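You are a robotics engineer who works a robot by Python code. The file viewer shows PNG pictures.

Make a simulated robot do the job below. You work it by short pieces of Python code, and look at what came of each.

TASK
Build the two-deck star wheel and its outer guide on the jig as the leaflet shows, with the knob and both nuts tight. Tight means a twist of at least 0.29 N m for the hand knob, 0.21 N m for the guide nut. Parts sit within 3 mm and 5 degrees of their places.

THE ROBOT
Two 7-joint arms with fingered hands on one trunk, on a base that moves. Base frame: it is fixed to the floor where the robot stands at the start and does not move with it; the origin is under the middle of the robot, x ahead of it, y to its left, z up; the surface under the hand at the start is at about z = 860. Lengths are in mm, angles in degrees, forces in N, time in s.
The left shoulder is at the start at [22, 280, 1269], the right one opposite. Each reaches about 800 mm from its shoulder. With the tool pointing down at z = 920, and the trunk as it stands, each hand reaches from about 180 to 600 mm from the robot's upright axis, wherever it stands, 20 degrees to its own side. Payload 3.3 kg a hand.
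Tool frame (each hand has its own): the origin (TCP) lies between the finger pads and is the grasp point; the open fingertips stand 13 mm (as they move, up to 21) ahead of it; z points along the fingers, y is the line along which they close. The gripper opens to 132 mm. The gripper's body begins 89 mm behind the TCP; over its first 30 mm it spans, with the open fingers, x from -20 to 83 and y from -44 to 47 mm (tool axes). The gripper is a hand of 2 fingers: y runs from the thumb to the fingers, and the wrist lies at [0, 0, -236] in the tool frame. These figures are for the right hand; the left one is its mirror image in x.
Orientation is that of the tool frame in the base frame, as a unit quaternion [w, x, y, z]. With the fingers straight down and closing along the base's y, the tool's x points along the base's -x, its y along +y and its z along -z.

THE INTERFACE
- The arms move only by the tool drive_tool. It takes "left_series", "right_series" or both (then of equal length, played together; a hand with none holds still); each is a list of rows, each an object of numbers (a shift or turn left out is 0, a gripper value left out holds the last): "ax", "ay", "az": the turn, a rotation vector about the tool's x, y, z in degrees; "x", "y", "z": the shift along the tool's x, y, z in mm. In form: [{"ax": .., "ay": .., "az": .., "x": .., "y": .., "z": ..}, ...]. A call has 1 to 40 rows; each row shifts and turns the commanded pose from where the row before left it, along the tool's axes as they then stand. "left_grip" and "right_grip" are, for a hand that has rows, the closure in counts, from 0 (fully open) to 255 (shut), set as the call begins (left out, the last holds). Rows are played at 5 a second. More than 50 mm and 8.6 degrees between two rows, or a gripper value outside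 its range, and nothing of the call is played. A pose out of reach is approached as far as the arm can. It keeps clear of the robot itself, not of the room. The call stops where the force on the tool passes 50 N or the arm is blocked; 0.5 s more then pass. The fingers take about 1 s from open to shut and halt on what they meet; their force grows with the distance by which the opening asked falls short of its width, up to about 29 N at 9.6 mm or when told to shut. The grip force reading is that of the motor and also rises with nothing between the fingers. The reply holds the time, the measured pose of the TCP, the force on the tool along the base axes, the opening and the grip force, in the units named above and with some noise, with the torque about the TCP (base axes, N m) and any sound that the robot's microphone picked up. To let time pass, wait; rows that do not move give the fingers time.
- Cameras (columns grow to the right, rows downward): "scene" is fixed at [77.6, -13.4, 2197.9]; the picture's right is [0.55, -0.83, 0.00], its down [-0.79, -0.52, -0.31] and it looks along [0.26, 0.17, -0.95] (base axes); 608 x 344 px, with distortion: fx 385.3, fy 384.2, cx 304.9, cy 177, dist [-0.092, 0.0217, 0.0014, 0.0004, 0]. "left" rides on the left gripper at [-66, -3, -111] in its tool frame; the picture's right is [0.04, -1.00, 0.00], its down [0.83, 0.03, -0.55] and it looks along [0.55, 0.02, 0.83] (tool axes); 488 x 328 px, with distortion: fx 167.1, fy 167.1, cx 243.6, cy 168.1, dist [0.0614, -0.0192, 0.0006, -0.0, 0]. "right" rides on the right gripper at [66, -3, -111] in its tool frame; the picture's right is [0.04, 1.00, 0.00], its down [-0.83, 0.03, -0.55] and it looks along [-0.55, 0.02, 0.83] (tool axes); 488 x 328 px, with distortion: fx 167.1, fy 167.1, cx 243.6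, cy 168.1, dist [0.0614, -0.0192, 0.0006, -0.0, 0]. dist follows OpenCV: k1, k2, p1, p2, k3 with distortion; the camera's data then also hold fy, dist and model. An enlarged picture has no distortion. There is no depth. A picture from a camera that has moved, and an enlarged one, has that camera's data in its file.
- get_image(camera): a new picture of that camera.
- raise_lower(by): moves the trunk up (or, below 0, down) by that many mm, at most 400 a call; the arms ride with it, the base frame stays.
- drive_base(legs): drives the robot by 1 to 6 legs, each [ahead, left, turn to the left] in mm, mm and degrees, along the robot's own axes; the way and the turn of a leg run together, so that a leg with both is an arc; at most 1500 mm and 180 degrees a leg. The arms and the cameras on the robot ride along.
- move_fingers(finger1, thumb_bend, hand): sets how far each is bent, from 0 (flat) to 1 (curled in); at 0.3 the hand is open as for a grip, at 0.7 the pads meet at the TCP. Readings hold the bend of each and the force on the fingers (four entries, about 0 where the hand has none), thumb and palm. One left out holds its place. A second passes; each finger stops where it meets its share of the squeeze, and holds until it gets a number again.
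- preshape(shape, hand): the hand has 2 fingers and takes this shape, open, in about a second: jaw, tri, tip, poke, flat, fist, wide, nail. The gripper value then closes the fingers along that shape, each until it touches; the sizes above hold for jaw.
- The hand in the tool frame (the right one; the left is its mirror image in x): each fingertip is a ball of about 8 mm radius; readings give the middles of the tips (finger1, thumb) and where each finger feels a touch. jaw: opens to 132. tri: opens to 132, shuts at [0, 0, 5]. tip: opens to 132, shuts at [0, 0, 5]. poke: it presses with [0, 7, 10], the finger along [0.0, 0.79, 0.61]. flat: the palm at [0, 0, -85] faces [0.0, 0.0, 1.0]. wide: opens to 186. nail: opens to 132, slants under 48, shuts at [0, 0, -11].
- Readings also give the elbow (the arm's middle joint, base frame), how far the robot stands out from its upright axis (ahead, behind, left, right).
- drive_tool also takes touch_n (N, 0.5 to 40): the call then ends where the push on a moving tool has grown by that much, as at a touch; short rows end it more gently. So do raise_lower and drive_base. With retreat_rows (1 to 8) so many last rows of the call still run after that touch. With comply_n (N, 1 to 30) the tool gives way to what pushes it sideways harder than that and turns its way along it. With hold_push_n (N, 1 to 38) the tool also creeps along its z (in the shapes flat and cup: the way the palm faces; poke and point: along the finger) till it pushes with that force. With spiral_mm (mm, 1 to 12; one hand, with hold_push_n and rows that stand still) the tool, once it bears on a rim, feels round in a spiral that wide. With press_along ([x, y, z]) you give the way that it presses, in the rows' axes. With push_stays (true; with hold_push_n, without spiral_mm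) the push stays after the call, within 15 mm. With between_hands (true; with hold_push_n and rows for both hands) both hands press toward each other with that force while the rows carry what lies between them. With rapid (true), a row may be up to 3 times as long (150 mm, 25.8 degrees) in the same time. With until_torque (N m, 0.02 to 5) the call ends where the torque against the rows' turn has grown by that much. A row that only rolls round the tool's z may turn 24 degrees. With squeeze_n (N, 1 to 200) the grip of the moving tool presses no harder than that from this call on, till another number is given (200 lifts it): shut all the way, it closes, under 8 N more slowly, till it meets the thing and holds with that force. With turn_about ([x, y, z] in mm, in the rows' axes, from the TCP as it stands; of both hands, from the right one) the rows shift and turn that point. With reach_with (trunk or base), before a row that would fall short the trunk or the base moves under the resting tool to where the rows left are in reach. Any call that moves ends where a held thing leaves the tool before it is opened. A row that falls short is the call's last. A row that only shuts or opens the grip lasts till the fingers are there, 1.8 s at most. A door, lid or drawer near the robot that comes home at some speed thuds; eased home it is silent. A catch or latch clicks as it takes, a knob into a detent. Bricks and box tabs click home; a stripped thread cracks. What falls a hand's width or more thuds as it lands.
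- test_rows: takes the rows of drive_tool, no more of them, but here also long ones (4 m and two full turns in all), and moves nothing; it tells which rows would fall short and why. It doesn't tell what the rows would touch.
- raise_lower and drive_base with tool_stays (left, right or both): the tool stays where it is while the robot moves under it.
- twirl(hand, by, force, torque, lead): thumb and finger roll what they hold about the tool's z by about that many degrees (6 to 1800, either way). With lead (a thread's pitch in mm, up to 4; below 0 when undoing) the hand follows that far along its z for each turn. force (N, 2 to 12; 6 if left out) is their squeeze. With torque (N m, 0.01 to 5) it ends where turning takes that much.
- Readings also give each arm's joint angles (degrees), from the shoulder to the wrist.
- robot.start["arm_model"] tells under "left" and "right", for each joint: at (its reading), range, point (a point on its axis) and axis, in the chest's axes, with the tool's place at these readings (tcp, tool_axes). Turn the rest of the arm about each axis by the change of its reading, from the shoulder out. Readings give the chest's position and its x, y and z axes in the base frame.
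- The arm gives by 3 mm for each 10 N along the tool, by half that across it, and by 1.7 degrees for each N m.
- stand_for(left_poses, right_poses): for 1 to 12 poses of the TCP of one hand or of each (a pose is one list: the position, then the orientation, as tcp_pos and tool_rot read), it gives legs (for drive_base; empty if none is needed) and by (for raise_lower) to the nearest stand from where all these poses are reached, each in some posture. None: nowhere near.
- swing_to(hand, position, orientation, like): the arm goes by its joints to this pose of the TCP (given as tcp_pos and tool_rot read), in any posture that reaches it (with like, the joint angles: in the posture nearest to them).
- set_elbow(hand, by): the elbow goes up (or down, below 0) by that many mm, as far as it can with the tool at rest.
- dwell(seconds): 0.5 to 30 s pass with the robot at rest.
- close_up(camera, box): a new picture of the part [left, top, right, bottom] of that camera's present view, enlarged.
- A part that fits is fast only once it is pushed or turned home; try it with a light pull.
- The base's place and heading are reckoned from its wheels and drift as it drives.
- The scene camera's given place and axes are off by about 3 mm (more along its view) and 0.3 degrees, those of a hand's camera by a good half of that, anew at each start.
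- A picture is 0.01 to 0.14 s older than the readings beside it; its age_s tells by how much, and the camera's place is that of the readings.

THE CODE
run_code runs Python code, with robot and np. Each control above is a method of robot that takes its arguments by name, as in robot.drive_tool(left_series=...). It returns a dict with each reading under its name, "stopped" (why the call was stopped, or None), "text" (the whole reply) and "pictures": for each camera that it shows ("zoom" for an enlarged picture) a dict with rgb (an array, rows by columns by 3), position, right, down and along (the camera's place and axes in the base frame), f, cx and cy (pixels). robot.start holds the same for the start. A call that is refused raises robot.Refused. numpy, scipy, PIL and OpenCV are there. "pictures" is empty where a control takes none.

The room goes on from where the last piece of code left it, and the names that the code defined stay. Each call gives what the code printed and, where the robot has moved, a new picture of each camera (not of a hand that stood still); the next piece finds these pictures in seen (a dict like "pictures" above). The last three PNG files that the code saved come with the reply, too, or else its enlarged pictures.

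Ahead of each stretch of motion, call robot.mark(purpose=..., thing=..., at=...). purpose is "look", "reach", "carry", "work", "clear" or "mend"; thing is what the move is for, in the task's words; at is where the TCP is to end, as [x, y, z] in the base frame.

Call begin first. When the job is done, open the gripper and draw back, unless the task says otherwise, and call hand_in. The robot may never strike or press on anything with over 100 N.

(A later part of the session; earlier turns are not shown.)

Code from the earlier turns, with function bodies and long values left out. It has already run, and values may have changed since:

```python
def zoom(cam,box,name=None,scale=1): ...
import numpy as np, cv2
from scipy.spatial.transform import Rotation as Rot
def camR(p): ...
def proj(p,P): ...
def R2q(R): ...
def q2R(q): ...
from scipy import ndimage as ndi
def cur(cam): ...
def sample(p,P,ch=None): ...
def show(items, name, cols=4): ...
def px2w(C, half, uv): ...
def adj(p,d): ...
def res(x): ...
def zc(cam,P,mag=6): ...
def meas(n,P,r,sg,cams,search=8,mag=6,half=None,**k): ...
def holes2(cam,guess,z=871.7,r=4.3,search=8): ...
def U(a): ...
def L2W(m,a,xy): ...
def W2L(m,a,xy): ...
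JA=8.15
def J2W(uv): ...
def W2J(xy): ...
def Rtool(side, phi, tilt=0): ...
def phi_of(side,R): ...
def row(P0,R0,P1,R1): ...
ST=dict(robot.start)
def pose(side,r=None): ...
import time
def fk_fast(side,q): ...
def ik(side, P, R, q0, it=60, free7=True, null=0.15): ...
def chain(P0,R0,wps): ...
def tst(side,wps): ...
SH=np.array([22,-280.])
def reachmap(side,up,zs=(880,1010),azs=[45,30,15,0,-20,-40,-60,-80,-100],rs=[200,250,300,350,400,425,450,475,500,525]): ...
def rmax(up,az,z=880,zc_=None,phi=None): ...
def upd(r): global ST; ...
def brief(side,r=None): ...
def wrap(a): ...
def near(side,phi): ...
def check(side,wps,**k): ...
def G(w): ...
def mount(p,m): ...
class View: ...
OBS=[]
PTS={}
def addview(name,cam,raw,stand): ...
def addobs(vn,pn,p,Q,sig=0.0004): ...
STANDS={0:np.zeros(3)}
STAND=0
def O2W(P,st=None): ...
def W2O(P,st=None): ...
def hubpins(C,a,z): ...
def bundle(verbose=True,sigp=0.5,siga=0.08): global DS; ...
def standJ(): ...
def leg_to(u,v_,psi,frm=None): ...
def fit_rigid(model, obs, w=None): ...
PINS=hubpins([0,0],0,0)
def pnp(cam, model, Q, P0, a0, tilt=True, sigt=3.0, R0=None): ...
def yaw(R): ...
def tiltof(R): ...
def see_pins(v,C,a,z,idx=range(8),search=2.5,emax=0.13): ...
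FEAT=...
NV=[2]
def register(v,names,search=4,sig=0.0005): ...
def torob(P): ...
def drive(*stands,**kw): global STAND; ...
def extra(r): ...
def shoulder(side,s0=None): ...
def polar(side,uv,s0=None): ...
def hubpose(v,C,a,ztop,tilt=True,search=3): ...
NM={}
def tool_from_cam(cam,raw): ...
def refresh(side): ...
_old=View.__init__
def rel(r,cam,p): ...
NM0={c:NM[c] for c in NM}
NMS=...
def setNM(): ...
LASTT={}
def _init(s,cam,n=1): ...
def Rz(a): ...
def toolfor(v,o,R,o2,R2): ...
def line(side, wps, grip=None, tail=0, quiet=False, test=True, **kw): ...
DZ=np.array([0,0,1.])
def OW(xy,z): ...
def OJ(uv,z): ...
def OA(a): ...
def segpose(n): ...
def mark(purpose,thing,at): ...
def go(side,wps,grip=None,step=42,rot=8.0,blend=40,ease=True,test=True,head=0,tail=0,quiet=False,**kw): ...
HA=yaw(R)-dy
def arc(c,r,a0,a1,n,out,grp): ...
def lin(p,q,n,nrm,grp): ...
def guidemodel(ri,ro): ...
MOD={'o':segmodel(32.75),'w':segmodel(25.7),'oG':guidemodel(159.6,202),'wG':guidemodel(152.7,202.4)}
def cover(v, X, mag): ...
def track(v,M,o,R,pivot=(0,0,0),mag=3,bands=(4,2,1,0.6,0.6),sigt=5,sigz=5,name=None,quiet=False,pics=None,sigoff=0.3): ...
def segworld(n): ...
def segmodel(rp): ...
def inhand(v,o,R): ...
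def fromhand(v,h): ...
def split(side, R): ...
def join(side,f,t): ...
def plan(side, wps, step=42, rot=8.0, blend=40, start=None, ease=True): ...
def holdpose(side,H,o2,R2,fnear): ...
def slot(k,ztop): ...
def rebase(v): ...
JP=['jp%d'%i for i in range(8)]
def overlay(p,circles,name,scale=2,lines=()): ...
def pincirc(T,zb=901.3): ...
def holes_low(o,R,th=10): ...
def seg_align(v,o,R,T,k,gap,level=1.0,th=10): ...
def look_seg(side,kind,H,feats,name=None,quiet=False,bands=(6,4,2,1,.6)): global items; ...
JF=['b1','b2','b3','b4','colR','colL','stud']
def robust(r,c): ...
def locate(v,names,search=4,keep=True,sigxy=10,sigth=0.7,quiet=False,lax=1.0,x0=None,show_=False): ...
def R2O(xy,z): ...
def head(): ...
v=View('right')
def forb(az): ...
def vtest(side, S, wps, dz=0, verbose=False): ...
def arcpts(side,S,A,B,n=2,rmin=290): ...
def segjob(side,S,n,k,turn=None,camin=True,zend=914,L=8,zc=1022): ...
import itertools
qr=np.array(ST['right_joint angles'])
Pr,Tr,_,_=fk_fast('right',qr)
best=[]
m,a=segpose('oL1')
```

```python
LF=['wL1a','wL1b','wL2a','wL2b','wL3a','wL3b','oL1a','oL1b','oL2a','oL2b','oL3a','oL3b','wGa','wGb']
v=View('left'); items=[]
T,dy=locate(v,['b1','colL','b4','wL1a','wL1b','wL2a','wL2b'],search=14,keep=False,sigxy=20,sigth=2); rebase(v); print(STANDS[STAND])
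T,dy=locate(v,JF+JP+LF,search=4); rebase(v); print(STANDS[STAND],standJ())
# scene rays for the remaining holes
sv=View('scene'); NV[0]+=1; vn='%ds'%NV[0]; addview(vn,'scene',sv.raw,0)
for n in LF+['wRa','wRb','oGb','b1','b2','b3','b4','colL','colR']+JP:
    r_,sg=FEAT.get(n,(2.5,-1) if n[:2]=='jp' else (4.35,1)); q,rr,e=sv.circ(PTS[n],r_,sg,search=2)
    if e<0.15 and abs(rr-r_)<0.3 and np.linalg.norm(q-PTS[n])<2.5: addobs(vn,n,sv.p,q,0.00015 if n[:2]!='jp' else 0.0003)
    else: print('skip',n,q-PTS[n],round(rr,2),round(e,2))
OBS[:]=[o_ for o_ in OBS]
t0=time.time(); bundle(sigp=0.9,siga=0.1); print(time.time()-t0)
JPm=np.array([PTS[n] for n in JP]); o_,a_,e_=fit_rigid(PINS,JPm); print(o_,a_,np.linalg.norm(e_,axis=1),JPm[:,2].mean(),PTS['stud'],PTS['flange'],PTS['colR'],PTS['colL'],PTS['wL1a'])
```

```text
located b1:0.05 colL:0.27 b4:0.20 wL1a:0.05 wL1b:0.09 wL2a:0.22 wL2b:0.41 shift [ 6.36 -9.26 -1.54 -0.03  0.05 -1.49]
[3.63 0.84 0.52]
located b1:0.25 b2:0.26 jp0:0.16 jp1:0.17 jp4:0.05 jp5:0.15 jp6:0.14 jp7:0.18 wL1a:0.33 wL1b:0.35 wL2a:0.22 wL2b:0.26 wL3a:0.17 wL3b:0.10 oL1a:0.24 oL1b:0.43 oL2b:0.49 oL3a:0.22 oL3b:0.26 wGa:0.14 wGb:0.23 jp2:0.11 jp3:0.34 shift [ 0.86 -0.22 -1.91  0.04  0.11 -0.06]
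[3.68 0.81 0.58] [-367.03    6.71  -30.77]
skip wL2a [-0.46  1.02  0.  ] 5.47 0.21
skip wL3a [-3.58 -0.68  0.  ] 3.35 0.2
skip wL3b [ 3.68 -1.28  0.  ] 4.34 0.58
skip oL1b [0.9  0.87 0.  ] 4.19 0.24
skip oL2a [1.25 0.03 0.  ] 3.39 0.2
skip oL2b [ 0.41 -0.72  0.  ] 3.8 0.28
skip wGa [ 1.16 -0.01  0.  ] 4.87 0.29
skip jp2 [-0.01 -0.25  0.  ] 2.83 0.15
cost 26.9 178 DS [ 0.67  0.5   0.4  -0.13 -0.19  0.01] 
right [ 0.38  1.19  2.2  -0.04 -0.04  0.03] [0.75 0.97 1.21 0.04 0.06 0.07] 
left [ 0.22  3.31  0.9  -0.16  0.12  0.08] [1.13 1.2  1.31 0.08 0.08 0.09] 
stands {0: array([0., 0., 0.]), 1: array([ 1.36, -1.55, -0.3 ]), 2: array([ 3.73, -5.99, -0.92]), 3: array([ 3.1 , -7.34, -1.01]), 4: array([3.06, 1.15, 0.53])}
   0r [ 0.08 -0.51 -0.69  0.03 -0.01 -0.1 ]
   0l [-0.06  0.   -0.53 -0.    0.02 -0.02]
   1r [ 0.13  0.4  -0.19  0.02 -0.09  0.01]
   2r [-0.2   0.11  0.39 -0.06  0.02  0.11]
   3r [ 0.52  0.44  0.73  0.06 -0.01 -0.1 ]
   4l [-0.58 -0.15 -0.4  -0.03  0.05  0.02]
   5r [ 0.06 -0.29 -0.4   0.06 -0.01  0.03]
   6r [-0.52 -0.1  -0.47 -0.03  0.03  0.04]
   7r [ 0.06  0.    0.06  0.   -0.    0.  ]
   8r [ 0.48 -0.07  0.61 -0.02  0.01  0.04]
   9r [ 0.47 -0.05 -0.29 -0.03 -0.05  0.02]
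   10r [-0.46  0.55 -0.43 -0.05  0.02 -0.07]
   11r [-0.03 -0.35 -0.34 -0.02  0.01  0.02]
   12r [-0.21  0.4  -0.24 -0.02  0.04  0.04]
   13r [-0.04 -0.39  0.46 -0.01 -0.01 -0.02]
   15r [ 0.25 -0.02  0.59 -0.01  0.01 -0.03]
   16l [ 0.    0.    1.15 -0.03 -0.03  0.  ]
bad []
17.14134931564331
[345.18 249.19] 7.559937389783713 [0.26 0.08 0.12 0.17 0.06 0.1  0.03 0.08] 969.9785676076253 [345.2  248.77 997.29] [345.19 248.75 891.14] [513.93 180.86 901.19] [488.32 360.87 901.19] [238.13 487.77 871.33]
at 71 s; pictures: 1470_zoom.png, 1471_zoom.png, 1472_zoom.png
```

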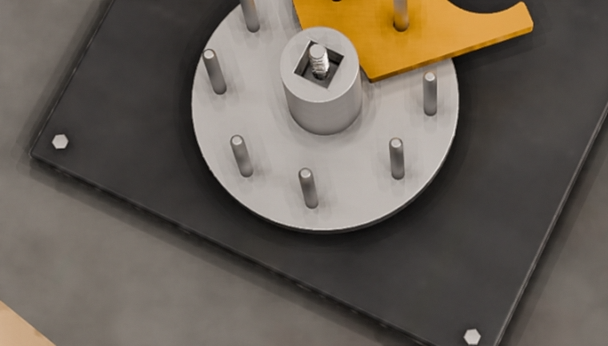

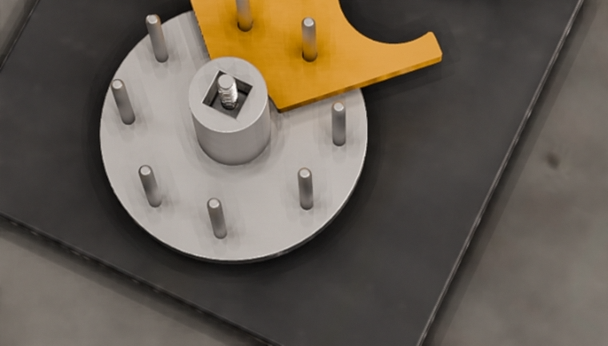

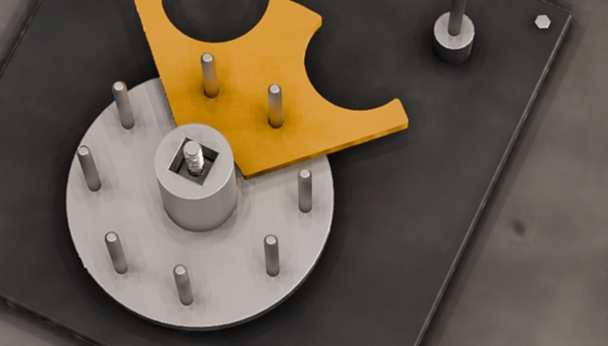

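```python
HC,HA=o_,a_; ZPIN=JPm[:,2].mean()
for i,Pn in enumerate(hubpins(HC,HA,ZPIN)): PTS['jp%d'%i]=Pn
def tochest(P,R):
    c=np.array(ST['chest position']); A=np.array(ST['chest axes']).T; return A.T@(np.asarray(P)-c),A.T@R
m,a=segpose('oL1'); gW=m+52*U(a); tgt=OW(gW,1000); ft=OA(a)
q=np.array(ST['right_joint angles']); S=standJ(); sh=R2O((22,280),0)[:2]; d=tgt[:2]-sh; th1=np.degrees(np.arctan2(d[1],d[0])); r1=np.linalg.norm(d)
for t in np.linspace(0,1,14):
    th=head()+9+(th1-head()-9)*t; f=head()-146+(wrap(ft-head())-360+146)*t
    q,err,pts=ik('left',*tochest(np.r_[sh+(310+(r1-310)*t)*U(th),1050-50*t],Rtool('left',f)),q,it=25)
print(q,err,pts[3])
r=upd(robot.swing_to(hand='left',position=[float(x) for x in tgt],orientation=R2q(Rtool('left',ft)),like=[float(x) for x in q])); brief('left'); print(r['left_elbow'],extra(r))
```

```text
[  21.05  121.15 -104.03  119.23   -8.84    0.12  -65.65] 3.3014571215248126e-13 [-35.8  540.78 118.09]
t74.3 left [ 198.1  738.  1000.7] phi 98.51 tilt [ 0.1  -0.24] F [-0.6, 0.3, -0.5] T [-0.04, 0.01, -0.01] w 131.8 g 0.1 
    J [18.3, 121.3, -103.4, 120.0, -6.5, 0.0, -65.3] tips [[-0.2, 73.4, 4.8], [0.2, -75.6, 6.1]] stop: None {}
[164.2, 722.8, 1503.9] []
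at 74 s; pictures: scene, left
```

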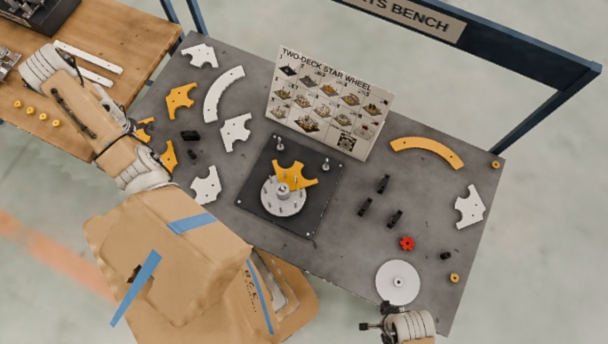

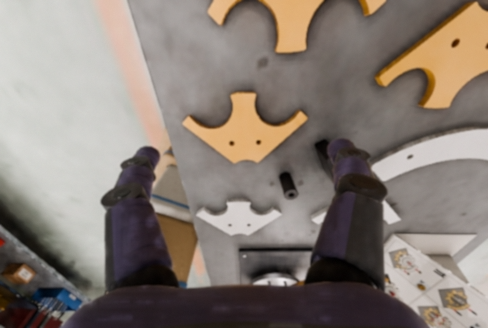

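```python
def jw(side,wps,f0=None):
    # jig-frame waypoints -> odometry waypoints, phi made continuous with the present one
    f0=split(side,pose(side)[1])[0] if f0 is None else f0; off=None; out=[]
    for uv,z,f,L in wps:
        fo=OA(f+JA)
        if off is None: off=f0+wrap(fo-f0)-fo
        out.append((OJ(uv,z),fo+off,(0,L if side=='right' else -L)))
    return out
def check(side,wps,step=70,rot=20,**k):
    ps,st=plan(side,wps,step=step,rot=rot,ease=False); rows=chain(*st,ps)
    while len(rows)>40: step*=1.2; rot*=1.2; ps,st=plan(side,wps,step=step,rot=rot,ease=False); rows=chain(*st,ps)
    r=robot.test_rows(**{side+'_series':rows}); return 'every row is in reach' in r['text'],r['text'].split('\n')[0][:200],len(rows)
S=standJ(); j1=segjob('left',S,'oL1',1,camin=False); print(check('left',jw('left',j1)))
back=[(j1[-1][0],1022,j1[-1][2],0)]
for n,k in [('oL3',3),('oL2',3),('oL2',2),('oL3',2)]:
    j2=segjob('left',S,n,k); df=j1[-1][2]+wrap(j2[0][2]-j1[-1][2])-j2[0][2]; j2=[(a_,b_,c_+df,d_) for a_,b_,c_,d_ in j2]
    print(n,k,check('left',jw('left',j1+back+[(q_,1022,j1[-1][2],0) for q_,s_ in arcpts('left',S,j1[-1][0],j2[0][0])]+j2)))
```

```text
(True, 'every row is in reach', 11)
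oL3 3 (True, 'every row is in reach', 31)
oL2 3 (True, 'every row is in reach', 33)
oL2 2 (True, 'every row is in reach', 33)
oL3 2 (True, 'every row is in reach', 31)
at 74 s; pictures: scene
```

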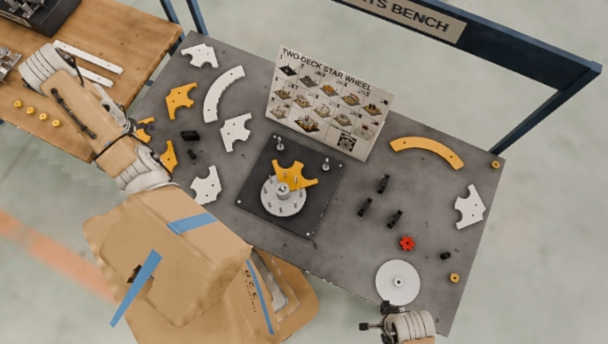

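```python
def see_seg(side,n,search=5,name=None):
    global items
    v=View(side); items=[]; kind=n[0] if n[1]!='G' else n
    T,dy=locate(v,[n+'a',n+'b'],search=search,keep=False)
    o,R=segworld(n); m,a=segpose(n); off=58.26 if n[1]!='G' else 157.6
    o=T(np.r_[m-off*U(a),PTS[n+'a'][2]]); R=Rz(a+dy)
    o,R=track(v,MOD[kind],o,R,pivot=(115.5,0,0) if n[1]!='G' else (180,0,0),bands=(3,1.5,.8,.6),sigt=0.3,sigz=2,name=name)
    return v,o,R
RG=107.
m,a=segpose('oL1'); gW=m+(RG-58.26)*U(a)
r=go('left',[(OW(gW,903),near('left',OA(a)))],grip=G(46),step=30,tail=1)
v,o,R=see_seg('left','oL1',name='a.png'); print(v.R.T@(o+R@[RG,0,0]-v.P),v.drift)
```

```text
t75.9 left [198.1 735.8 903.5] phi 98.44 tilt [0.06 0.25] F [0.1, 0.1, -0.7] T [0.01, 0.0, -0.04] w 53.5 g 10.1 
    J [19.5, 101.3, -111.4, 106.8, 1.7, -6.4, -62.7] tips [[0.2, 31.8, 6.0], [0.5, -38.4, 5.7]] stop: None {}
    aim [198.88 734.38 903.  ] 98.52 fingers [0.1, 0.0, 0.0, 0.1, 0.1, 0.0] []
located oL1a:0.04 oL1b:0.04 shift [ 0.14  1.13 -0.54  0.01  0.    0.11]
track: inliers ['72/72', '51/68', '33/48', '16/16'] rms 0.057 off [0.17 0.11 0.04 0.05] pivot [197.72 743.28 869.76] yaw 98.64 tilt [-0.01  0.03]
[ 0.51 -2.17 32.66] [-1.39 -0.89 -1.08]
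at 76 s; pictures: scene, left, a.png
```

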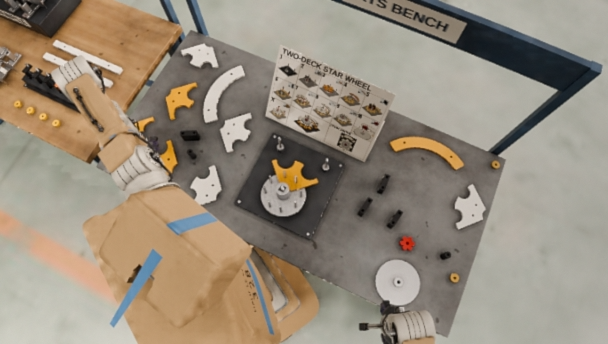

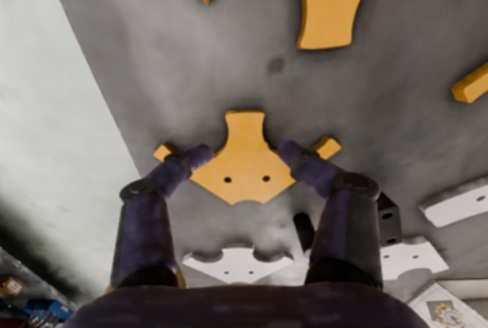

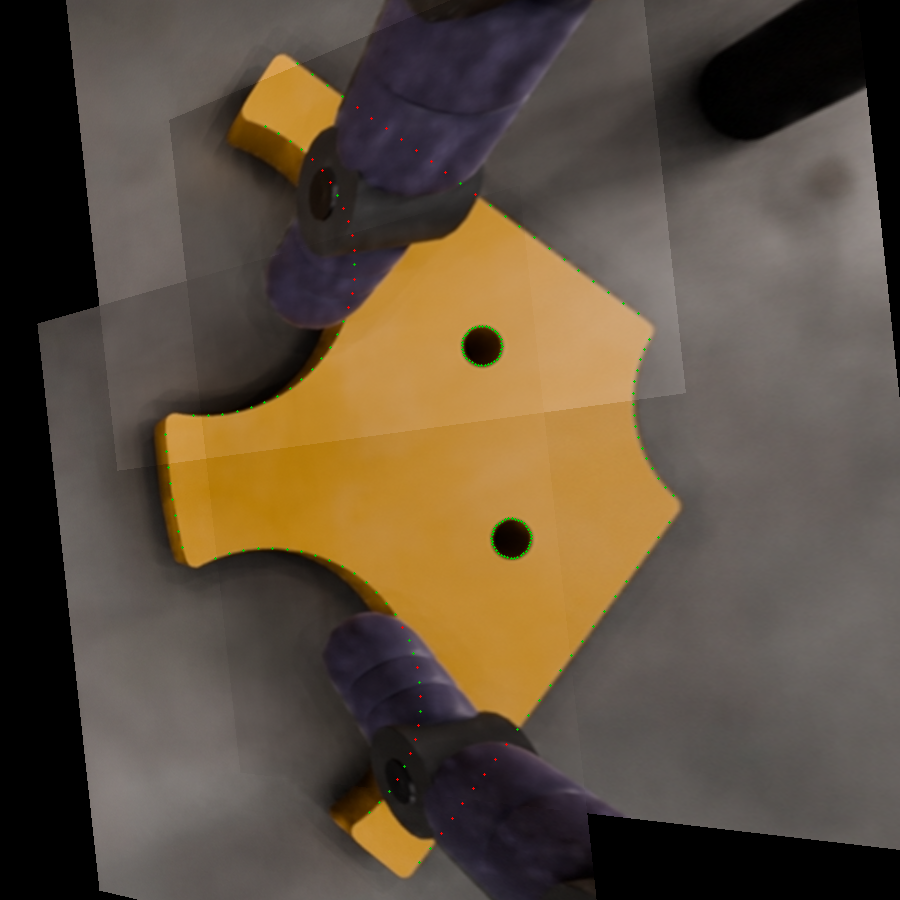

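```python
def down_to(side,v,gp,phi,travel,over=2.8,touch=2.5):
    Rt=Rtool(side,phi); z0=v.P[2]-travel
    wps=[([gp[0],gp[1],z0+min(travel*.55,18)],Rt,2),([gp[0],gp[1],z0+4],Rt,3),([gp[0],gp[1],z0-over],Rt,3)]
    return line(side,wps,touch_n=touch)
gp=o+R@[RG,0,0]; r=down_to('left',v,gp,yaw(R),v.P[2]-gp[2]+10-13)
v=View('left'); o,R=track(v,MOD['o'],o,R,pivot=(115.5,0,0),sigt=0.3); print(v.R.T@(o+R@[RG,0,0]-v.P))
```

```text
t78.2 left [202.7 733.6 874.3] phi 98.44 tilt [-0.01  0.16] F [0.3, 0.2, 1.3] T [-0.04, -0.02, -0.01] w 46.5 g 0.1 
    J [18.9, 95.0, -112.2, 101.1, 3.3, -6.5, -60.7] tips [[0.4, 31.0, 4.6], [-0.7, -31.9, 6.1]] stop: stopped in row 8 (left hand): the force on the tool changed by as much as was asked; the commanded pose now lies on the row's line, as far along as the tool got {}
    fingers [0.8, 0.0, 0.0, 0.0, 0.8, 0.0] None ["stopped in row 8 (left hand): the force on the tool changed by as much as was asked; the commanded pose now lies on the row's line, as far along as the tool got"]
track: inliers ['72/72', '53/68', '33/48', '16/16'] rms 0.043 off [0.11 0.1  0.08 0.02] pivot [198.94 742.79 871.58] yaw 98.68 tilt [0.01 0.07]
[-2.1   1.37  2.79]
at 78 s; pictures: scene, left, 1494_zoom.png, 1495_zoom.png, 1496_zoom.png
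```

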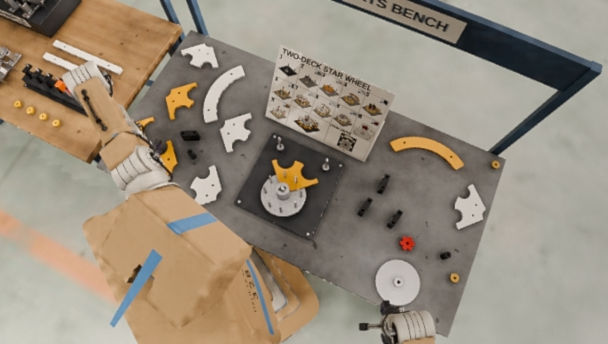

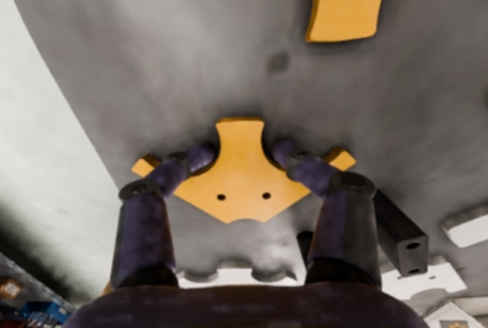

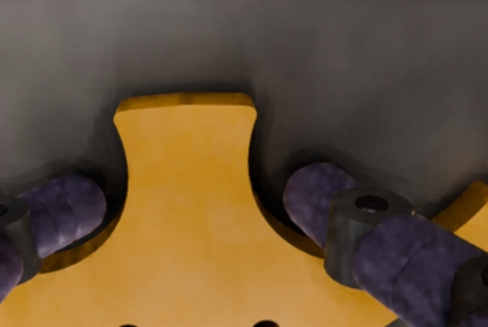

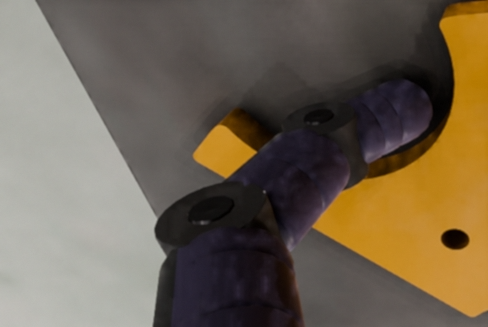

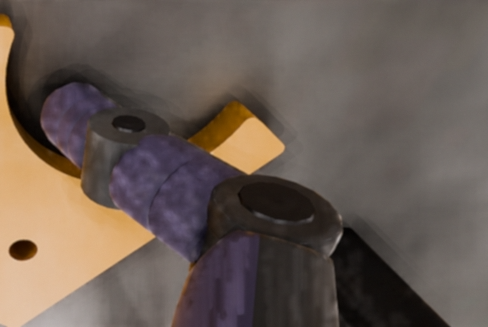

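```python
CMD={s_:pose(s_) for s_ in ['left','right']}
def nudge(side,k=0.25):
    P,R=CMD[side]; M,Rm=pose(side); w=Rot.from_matrix(Rm@R.T).as_rotvec()
    CMD[side]=(P+k*(M-P),Rot.from_rotvec(k*w).as_matrix()@R)
def play(side,rows,grip=None,test=True,**kw):
    assert len(rows)<=40,len(rows)
    if test:
        t=robot.test_rows(**{side+'_series':rows})['text']; assert 'every row is in reach' in t,t
    a={side+'_series':rows}
    if grip is not None: a[side+'_grip']=grip
    r=upd(robot.drive_tool(**a,**kw)); P,R=CMD[side]; path=[(P,R)]
    for w in rows:
        P=P+R@np.array([w.get(k,0.) for k in 'xyz']); R=R@Rot.from_rotvec(np.radians([w.get(k,0.) for k in('ax','ay','az')])).as_matrix(); path.append((P,R))
    M,Rm=pose(side)
    if r['stopped'] is None and not any(k in kw for k in('hold_push_n','comply_n')): CMD[side]=path[-1]
    elif r['stopped'] and "row's line" in r['stopped'] and 'retreat_rows' not in kw and 'until_torque' not in kw:
        i=int(r['stopped'].split('row ')[1].split(' ')[0]); A=path[i-1][0]; B=path[i][0]; j=i
        while np.linalg.norm(B-A)<1e-6 and j>1: j-=1; A=path[j-1][0]
        d=(B-A)/max(np.linalg.norm(B-A),1e-9); CMD[side]=(A+d*((M-A)@d),path[i][1])
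    else: CMD[side]=(M,Rm)
    return r
def report(side,r):
    brief(side); print('    err',pose(side)[0]-CMD[side][0],'fingers',np.array(r[side+'_finger forces'])[[0,4]],r.get(side+'_mean force') or '',[x for x in extra(r) if x!=r['stopped']])
def go(side,wps,grip=None,step=42,rot=8.0,blend=40,ease=True,head=0,tail=0,quiet=False,**kw):
    ps,st=plan(side,wps,step,rot,blend,ease=ease,start=CMD[side]); r=play(side,[dict(x=0.)]*head+chain(*st,ps)+[dict(x=0.)]*tail,grip,**kw)
    if not quiet: report(side,r)
    return r
def line(side,wps,grip=None,head=0,tail=0,quiet=False,**kw):
    P0,R0=CMD[side]; ps=[]; Pa,Ra=P0,R0
    for P,R,n in wps:
        w=Rot.from_matrix(R@Ra.T).as_rotvec()
        for k in range(1,n+1): ps.append((Pa+(np.asarray(P)-Pa)*k/n,Rot.from_rotvec(w*k/n).as_matrix()@Ra))
        Pa,Ra=np.asarray(P,float),R
    r=play(side,[dict(x=0.)]*head+chain(P0,R0,ps)+[dict(x=0.)]*tail,grip,**kw)
    if not quiet: report(side,r)
    return r
READ={}
def _init(s,cam,n=1):
    _old(s,cam,n)
    if cam!='scene':
        new=LASTT.get(cam)!=ST['t']
        if new:
            LASTT[cam]=ST['t']; READ[cam]=pose(cam); P,R=READ[cam]; x=np.r_[R.T@(s.raw['position']-P),np.degrees(Rot.from_matrix((R.T@camR(s.raw).T)@NM0[cam][1].T).as_rotvec())]
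            if np.linalg.norm(x[:3]-NM[cam][0])<4: NMS[cam].append(x); setNM()
        Pr,Rr=READ.get(cam,pose(cam)); P,R=tool_from_cam(cam,s.raw); s.drift=P-Pr
        k=0.6 if np.linalg.norm(s.drift)<5 else 0.
        Pn=P+k*(Pr-P); D=Rot.from_rotvec(k*Rot.from_matrix(Rr@R.T).as_rotvec()).as_matrix()
        s.raw['position']=Pn+D@(s.raw['position']-P)
        for key in ['right','down','along']: s.raw[key]=D@s.raw[key]
        s.p=s.fix(s.raw); s.P,s.R=Pn,D@R; ST[cam+'_tcp_pos']=list(Pn); ST[cam+'_tool_rot']=R2q(s.R); s.st=dict(ST)
        if new: nudge(cam)
View.__init__=_init
_drive=drive
def drive(*a,**k):
    r=_drive(*a,**k)
    for s_ in CMD: CMD[s_]=pose(s_)
    return r
print(np.std(np.array(NMS['right'])[:,:3],0),NM['right'][0],NM['left'][0])
r=play('left',[dict(x=-0.5,y=0.6,z=0.7)]+[dict(x=0.)]*6,grip=255); report('left',r); print(r.get('left_touch'))
v=View('left'); o,R=track(v,MOD['o'],o,R,pivot=(115.5,0,0),bands=(6,3,1.5,.6)); H=inhand(v,o,R); print(v.R.T@(o+R@[RG,0,0]-v.P))
mark('carry','orange segment',OJ(RG*U(90),914))
r=play('left',[dict(z=-z_) for z_ in (1,2,3,4,5,5)]); report('left',r)
v,o,R,H,T=look_seg('left','o',H,None); print(v.R.T@(o+R@[RG,0,0]-v.P))
```

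```text
[0.46 0.56 0.58] [  65.99   -2.88 -112.  ] [ -66.08   -3.   -112.31]
t79.7 left [201.9 734.1 873.1] phi 98.44 tilt [-0.01  0.16] F [0.5, 0.2, 0.6] T [0.01, 0.01, 0.0] w 30.0 g 13.5 
    J [18.9, 94.9, -112.2, 100.9, 3.3, -6.3, -60.7] tips [[0.1, 22.2, 5.3], [0.0, -21.2, 4.5]] stop: None {}
    err [ 0.67  1.19 -0.58] fingers [11.1 11. ] [-0.04, -0.09, 1.04] []
[[1.3, 17.5, 5.1], [3.1, -15.3, 4.3]]
track: inliers ['72/72', '41/68', '32/48', '16/16'] rms 0.057 off [0.12 0.06 0.03 0.01] pivot [199.28 741.49 870.93] yaw 98.35 tilt [-0.12 -0.1 ]
[1.03 1.34 2.12]
t81.4 left [199.8 735.1 894.3] phi 98.44 tilt [-0.1   0.24] F [0.0, -0.2, -1.3] T [-0.01, -0.03, 0.01] w 29.6 g 25.0 
    J [18.9, 99.0, -111.0, 104.8, 1.8, -6.5, -61.8] tips [[0.1, 22.2, 5.3], [0.0, -21.2, 4.5]] stop: None {}
    err [-1.54  1.89  0.78] fingers [13.8 13.6]  []
track: inliers ['11/72', '22/68', '10/48', '0/16'] rms 0.108 off [-0.04  0.01 -0.03  0.  ] pivot [196.21 741.23 884.48] yaw 99.65 tilt [-5.7 11.1]
   sag in hand [-12.01   4.04] drift [ 1.67 -1.95 -2.67]
[0.87 3.02 6.98]
at 81 s; pictures: scene, left, 1509_zoom.png, 1510_zoom.png, 1511_zoom.png
```

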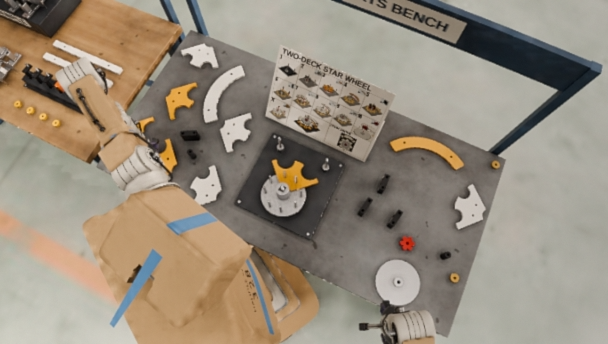

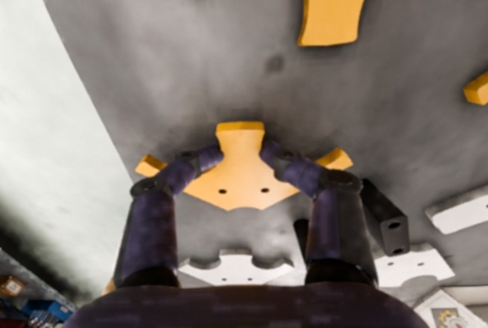

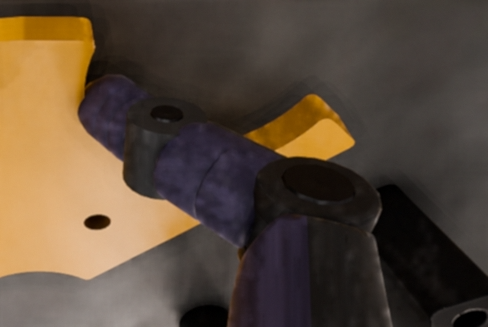

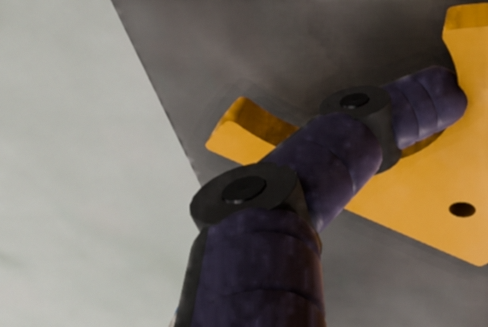

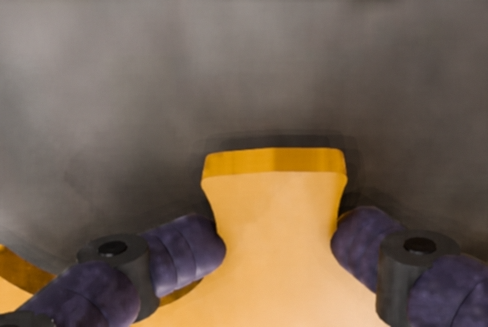

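```python
def pitched(H,ang,piv):
    pv=H[0]+H[1]@np.array(piv,float); Rn=H[1]@Rot.from_euler('y',ang,degrees=True).as_matrix(); return pv-Rn@np.array(piv,float),Rn
def score(v,M,o,R,img=None):
    X,N,Gp=M; Xw=o+X@R.T; Nw=N@R.T; vis=np.array([v.sees(x,3) for x in Xw]); p=img
    a=proj(p,Xw+Nw*1.2); b=proj(p,Xw-Nw*1.2); g=p['rgb'].astype(np.float32)
    d=np.sqrt(sum((ndi.map_coordinates(g[...,c],[a[:,1],a[:,0]],order=1,mode='nearest')-ndi.map_coordinates(g[...,c],[b[:,1],b[:,0]],order=1,mode='nearest'))**2 for c in range(3)))
    return np.sqrt(d[vis]).sum()/len(X)
def bestpitch(v,M,H,piv,rng=np.arange(-30,12,1.)):
    o,R=fromhand(v,H); p=v.z(o+M[0].mean(0)@R.T,1.7); sc=[score(v,M,*fromhand(v,pitched(H,a,piv)),p) for a in rng]; a=rng[int(np.argmax(sc))]
    return pitched(H,a,piv),a
H0=(np.array([1.03,1.34,2.12]),None); Rh=Rtool('left',98.44).T@Rz(98.35); H0=(H0[0]-Rh@[RG,0,0],Rh)
v=View('left'); H,a_=bestpitch(v,MOD['o'],H0,(108,0,-2.5)); print(a_)
v,o,R,H,T=look_seg('left','o',H,None,bands=(2,1,.6,.6),name='a.png'); print(v.R.T@(o+R@[RG,0,0]-v.P),'nose bottom z',(o+R@[20,20,-10])[2])
```

```text
-13.0
track: inliers ['72/72', '25/68', '31/48', '16/16'] rms 0.057 off [0.19 0.04 0.12 0.11] pivot [198.18 740.87 892.93] yaw 98.42 tilt [  1.72 -13.05]
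   sag in hand [12.97  0.24] drift [ 1.67 -1.95 -2.67]
[1.46 1.3  2.25] nose bottom z 861.1790794611442
at 81 s; pictures: a.png
```

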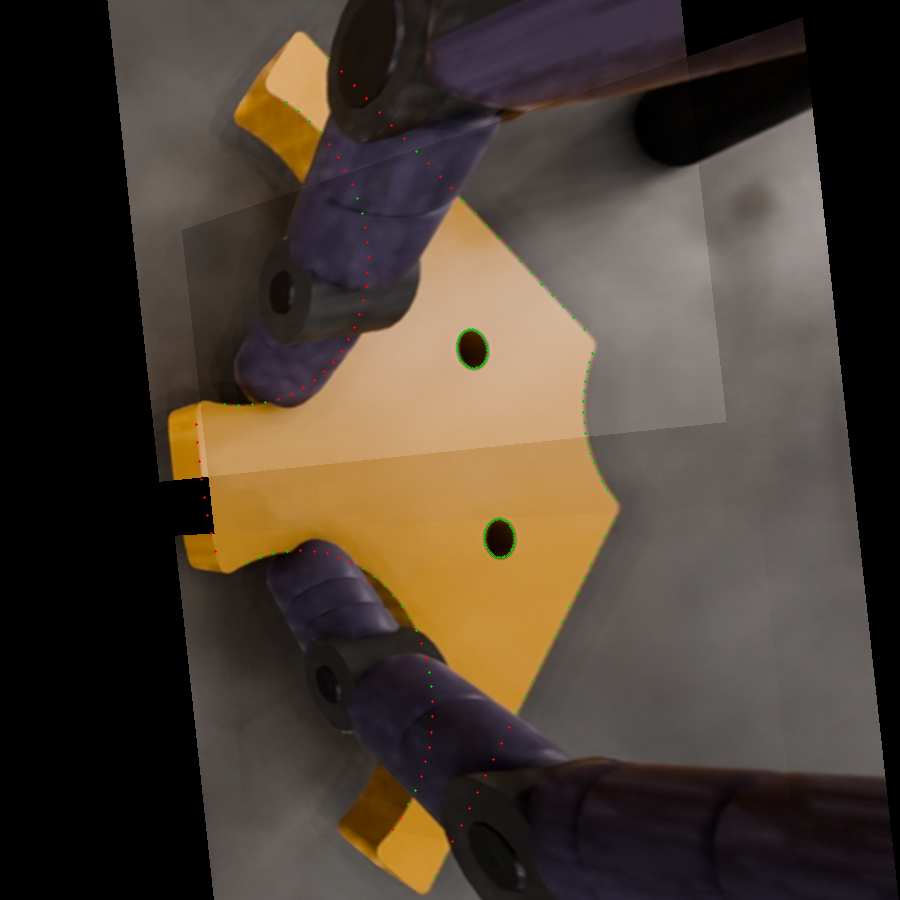

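```python
P,Rt=CMD['left']; out=np.r_[U(yaw(R)),0]
mark('mend','orange segment',P-20.5*DZ+7*out)
r=line('left',[(P-20.5*DZ+1.5*out,Rt,4)],touch_n=3)
v=View('left'); H,a_=bestpitch(v,MOD['o'],H,(108,0,-2.5),np.arange(-3,18,1.)); o,R=track(v,MOD['o'],*fromhand(v,H),pivot=(115.5,0,0),bands=(2,1,.6))
gp=o+R@[115.3,0,0]; print(v.R.T@(gp-v.P))
r=line('left',[(np.r_[gp[:2],CMD['left'][0][2]],Rtool('left',yaw(R)),2)],grip=G(42),head=3,tail=1)
v=View('left'); o,R=track(v,MOD['o'],o,R,pivot=(115.5,0,0),sigt=0.3); print(v.R.T@(o+R@[115.3,0,0]-v.P))
```

```text
t83.0 left [201.6 735.4 873.6] phi 98.44 tilt [-0.01  0.16] F [-0.3, -0.2, 0.2] T [0.01, -0.05, -0.01] w 28.5 g 14.4 
    J [18.2, 94.9, -111.9, 100.8, 3.7, -6.3, -60.7] tips [[0.1, 22.2, 5.3], [-0.4, -20.5, 4.3]] stop: stopped in row 4 (left hand): the force on the tool changed by as much as was asked; the commanded pose now lies on the row's line, as far along as the tool got {}
    err [0.69 0.47 0.03] fingers [13.4 13.9]  []
track: inliers ['72/72', '37/68', '31/48', '16/16'] rms 0.058 off [0.14 0.05 0.06 0.03] pivot [199.44 741.63 870.9 ] yaw 96.82 tilt [ 0.05 -0.16]
[-6.15  0.91  2.32]
t85.2 left [200.5 741.9 874.5] phi 97.22 tilt [-0.16 -0.01] F [0.4, 0.0, 1.8] T [-0.02, -0.01, 0.02] w 42.6 g 0.0 
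    J [17.7, 94.9, -112.3, 99.4, 4.5, -4.7, -62.0] tips [[-0.4, 30.4, 6.1], [0.2, -30.7, 4.7]] stop: None {}
    err [1.04 0.47 1.02] fingers [0.7 1. ]  []
track: inliers ['72/72', '53/68', '37/48', '16/16'] rms 0.052 off [0.14 0.07 0.01 0.03] pivot [201.72 743.7  870.95] yaw 95.81 tilt [-0.02 -0.  ]
[-1.6  -1.66  3.24]
at 85 s; pictures: scene, left, 1530_zoom.png, 1531_zoom.png, 1532_zoom.png
```

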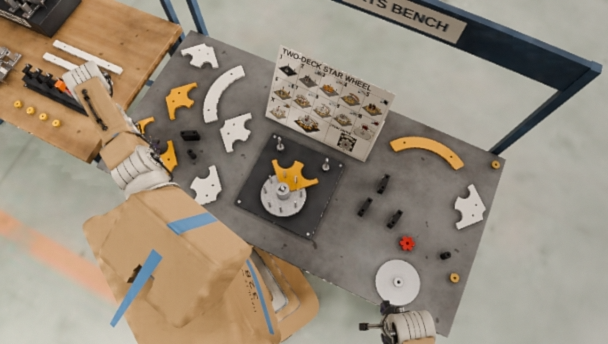

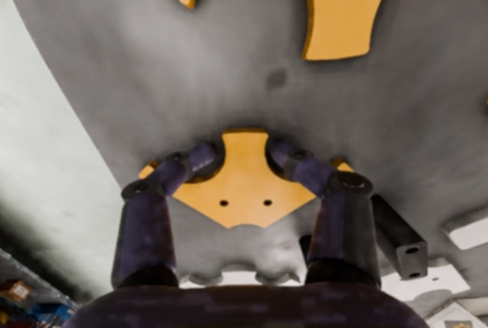

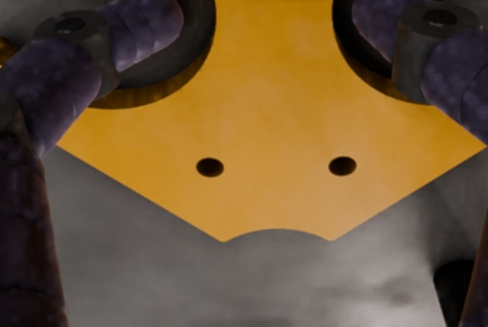

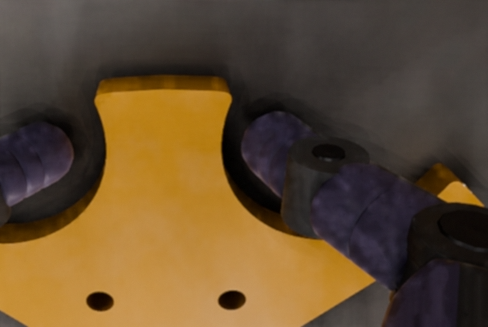

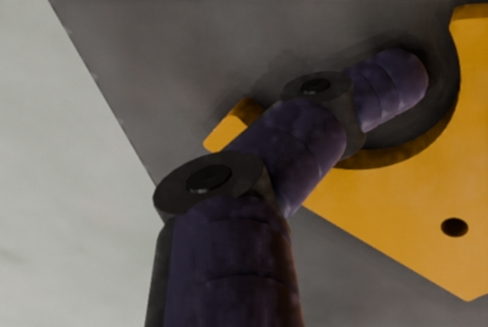

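```python
r=play('left',[dict(x=-1.3,y=-0.8,z=0.5,az=1.3)]+[dict(x=0.)]*7,grip=255); report('left',r); print(r.get('left_touch'))
v=View('left'); o,R=track(v,MOD['o'],o,R,pivot=(115.5,0,0),bands=(5,3,1.5,.6),sigt=.5); H=inhand(v,o,R); print(v.R.T@(o+R@[115.3,0,0]-v.P))
```

```text
t86.9 left [199.1 743.3 873.9] phi 95.91 tilt [-0.49 -0.03] F [-0.5, -0.9, -0.2] T [0.01, 0.02, -0.01] w 26.1 g 28.5 
    J [17.6, 94.8, -112.2, 99.0, 4.3, -4.4, -63.2] tips [[0.2, 20.9, 4.9], [0.1, -18.1, 4.0]] stop: None {}
    err [-1.21  0.41  0.74] fingers [27.2 27.5] [0.55, -0.12, 1.17] []
[[0.1, 17.0, 4.9], [0.0, -13.8, 3.4]]
track: inliers ['72/72', '30/68', '34/48', '16/16'] rms 0.058 off [0.14 0.02 0.02 0.02] pivot [196.82 743.67 870.89] yaw 95.46 tilt [-0.02  0.03]
[-0.61  1.92  2.44]
at 87 s; pictures: scene, left, 1537_zoom.png, 1538_zoom.png, 1539_zoom.png
```

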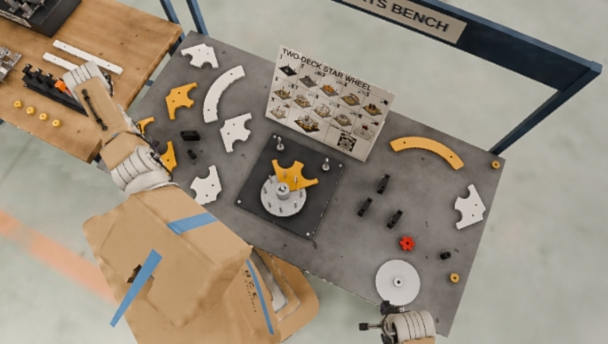

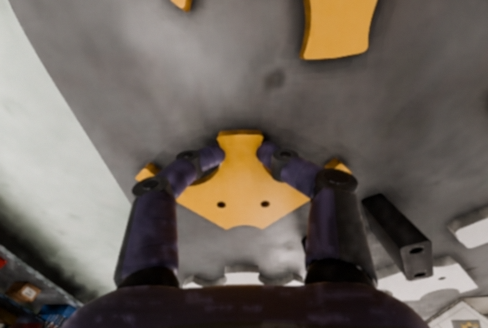

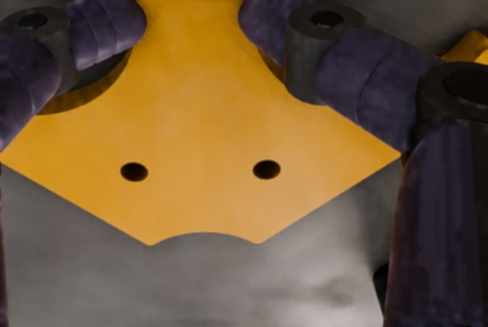

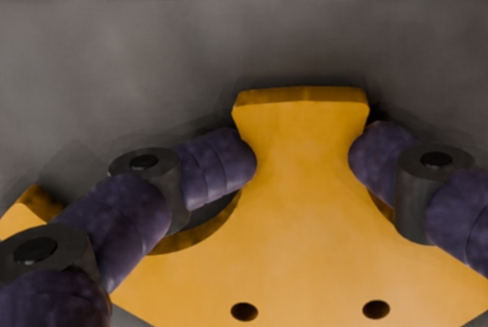

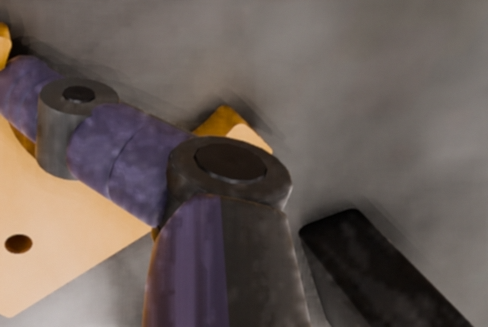

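```python
def look_seg(side,kind,H,feats,name=None,bands=(3,1.5,.8,.6),rng=np.arange(-25,8,1.),search=4):
    global items
    v=View(side); items=[]; piv=(115.5,0,-2.5) if len(kind)==1 else (180,0,0)
    if rng is not None: H,a_=bestpitch(v,MOD[kind],H,piv,rng)
    o,R=track(v,MOD[kind],*fromhand(v,H),pivot=(piv[0],0,0),bands=bands,sigt=15,name=name); H=inhand(v,o,R)
    print('   sag in hand',np.degrees(np.arcsin(H[1][:2,2])),'grip point',H[0]+H[1]@[piv[0],0,0])
    T,dy=locate(v,feats,search=search) if feats else (None,None)
    return v,o,R,H,T
mark('carry','orange segment',OJ(115*U(90),914))
r=play('left',[dict(z=-z_) for z_ in (1,2,3.5,5,6,6,4,2.5)]); report('left',r)
v,o,R,H,T=look_seg('left','o',H,None); print('nose bottom z',(o+R@[20,20,-10])[2])
```

```text
t88.8 left [199.6 744.4 904.4] phi 95.75 tilt [-0.32 -0.02] F [-0.7, 0.8, -0.9] T [0.02, 0.03, 0.02] w 26.1 g 28.7 
    J [17.7, 101.1, -110.0, 104.7, 1.8, -4.1, -65.0] tips [[0.2, 20.9, 4.9], [0.1, -18.1, 4.0]] stop: None {}
    err [-0.4   1.47  1.2 ] fingers [27. 27.]  []
track: inliers ['72/72', '25/68', '32/48', '16/16'] rms 0.054 off [ 0.16 -0.    0.03  0.02] pivot [198.17 744.58 901.52] yaw 95.34 tilt [-0.1  -5.68]
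   sag in hand [5.56 0.94] grip point [-0.76  1.8   2.26]
nose bottom z 881.9490398772954
at 89 s; pictures: scene, left, 1545_zoom.png, 1546_zoom.png, 1547_zoom.png
```

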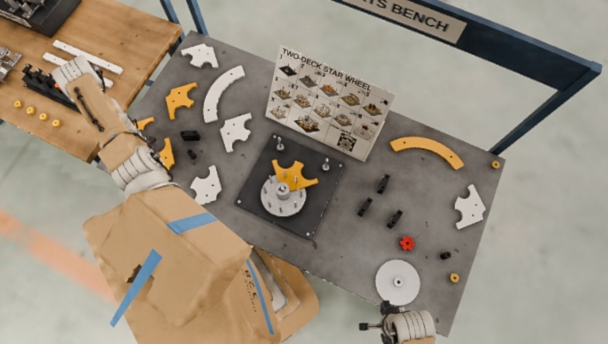

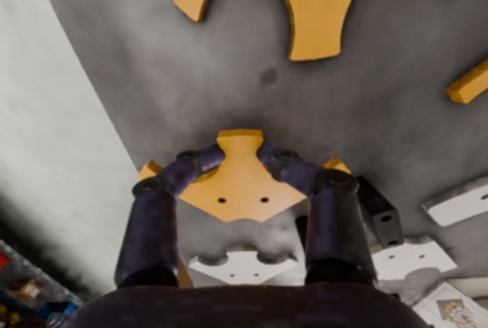

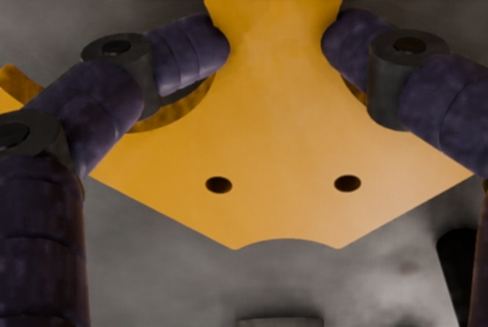

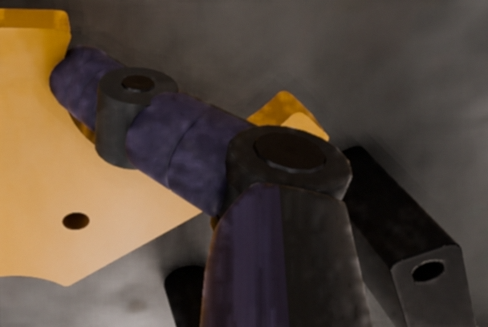

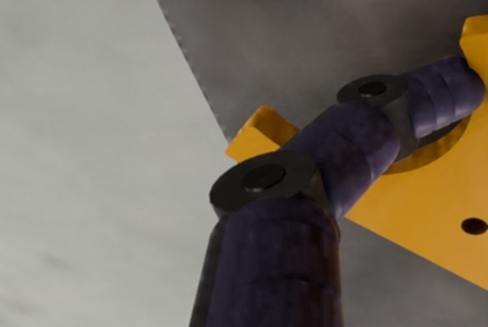

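```python
def plan(side,wps,step=42,rot=8.0,blend=40,start=None,ease=True,zstep=None):
    P0,R0=start or pose(side); f0,t0=split(side,R0); zstep=zstep or ZSTEP[0] or step
    K=np.array([np.r_[P0,f0,t0]]+[np.r_[np.asarray(w[0],float),w[1],w[2] if len(w)>2 else (0,0)] for w in wps])
    K[1:,3]-=360*np.round((K[1,3]-K[0,3]-wrap(K[1,3]-K[0,3]))/360) if abs(K[1,3]-K[0,3])>300 else 0
    pts=[K[0]]
    for i in range(1,len(K)-1):
        a,b,c=K[i-1],K[i],K[i+1]; la=np.linalg.norm((b-a)[:3]); lc=np.linalg.norm((c-b)[:3])
        s=b+(a-b)*min(.5,blend/max(la,1e-6)); e=b+(c-b)*min(.5,blend/max(lc,1e-6))
        for t in np.linspace(0,1,12): pts.append((1-t)**2*s+2*t*(1-t)*b+t*t*e)
    pts.append(K[-1]); pts=np.array(pts); d=np.diff(pts,axis=0)
    c=np.r_[0,np.cumsum(np.maximum(np.sqrt((d[:,:2]**2).sum(1)/step**2+d[:,2]**2/zstep**2),np.linalg.norm(d[:,3:],axis=1)/rot)+1e-9)]
    T=c[-1]
    if ease and T>4: n=int(np.ceil(T+2)); w=np.ones(n); w[:2]=[.3,.7]; w[-2:]=[.7,.3]
    elif ease and T>1.2: n=int(np.ceil(T+1.1)); w=np.ones(n); w[0]=.5; w[-1]=.4
    else: n=max(1,int(np.ceil(T))); w=np.ones(n)
    s=np.cumsum(w)/w.sum()*T
    Q=np.stack([np.interp(s,c,pts[:,k]) for k in range(6)],1)
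    return [(q[:3],join(side,q[3],q[4:])) for q in Q],(P0,R0)
ZSTEP=[None]
def gentle(side,wps,zstep=10,**k):
    ZSTEP[0]=zstep
    try: return go(side,wps,**k)
    finally: ZSTEP[0]=None
def carry_path(side,Ph,fh,th,zc,zlift,rmin=290):
    P,Rt=CMD[side]; f0,t0=split(side,Rt); A=W2J(O2W(P)); B=W2J(O2W(Ph)); wps=[(np.r_[P[:2],zlift],f0,t0)]
    for q_,s_ in arcpts(side,standJ(),A,B,rmin=rmin): wps.append((OJ(q_,zc if s_>.5 else (zlift+2*zc)/3),f0+(fh-f0)*min(1,s_*1.15),np.array(th)*s_))
    return wps+[(np.r_[Ph[:2],max(Ph[2],zc-6)],fh,th),(Ph,fh,th)][:2 if Ph[2]<zc-6 else 1]
f0=split('left',CMD['left'][1])[0]
Ph,fh,th=holdpose('left',H,*slot(1,ZPIN+10+15),f0); print(Ph,fh,th)
wps=carry_path('left',Ph,fh,th,1008,960); print(check('left',wps+[(Ph-82*DZ,fh,th*2)]))
r=gentle('left',wps,step=30,tail=1)
v,o,R,H,T=look_seg('left','o',H,JF+JP,name='a.png'); _=seg_align(v,o,R,T,1,3.0)
p=v.fix(zoom('left',[130,100,360,254])); overlay(p,pincirc(T)+[(h,4.47,(255,0,255)) for h in holes_low(o,R)],'b.png',3)
```

```text
[329.87 362.41 997.27] 97.5141169493479 [-0.94  5.56]
(True, 'every row is in reach', 9)
t95.2 left [329.6 364.8 999.4] phi 97.29 tilt [-0.44 -5.87] F [-0.2, -1.4, -1.3] T [0.06, 0.01, 0.01] w 25.9 g 28.9 
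    J [70.7, 55.2, -88.4, 131.9, -80.4, -18.4, 14.4] tips [[-0.3, 21.4, 4.1], [0.1, -18.1, 4.0]] stop: None {}
    err [-0.27  2.39  2.13] fingers [26.1 26.4]  []
track: inliers ['72/72', '34/68', '28/48', '14/16'] rms 0.071 off [0.23 0.05 0.06 0.3 ] pivot [328.87 364.39 996.21] yaw 95.25 tilt [  1.87 -13.19]
   sag in hand [19.22  0.87] grip point [-0.16  1.06  2.52]
located b1:0.08 b4:0.10 colL:0.08 stud:0.12 jp0:0.15 jp1:0.13 jp4:0.12 jp5:0.07 jp6:0.06 jp7:0.21 shift [ 1.29  0.94 -0.23 -0.1  -0.02 -0.03]
holes - pins [[-2.56, 3.88, 3.1], [-2.68, 5.06, 3.57]] turn 1.61
at 95 s; pictures: scene, left, a.png, b.png
```

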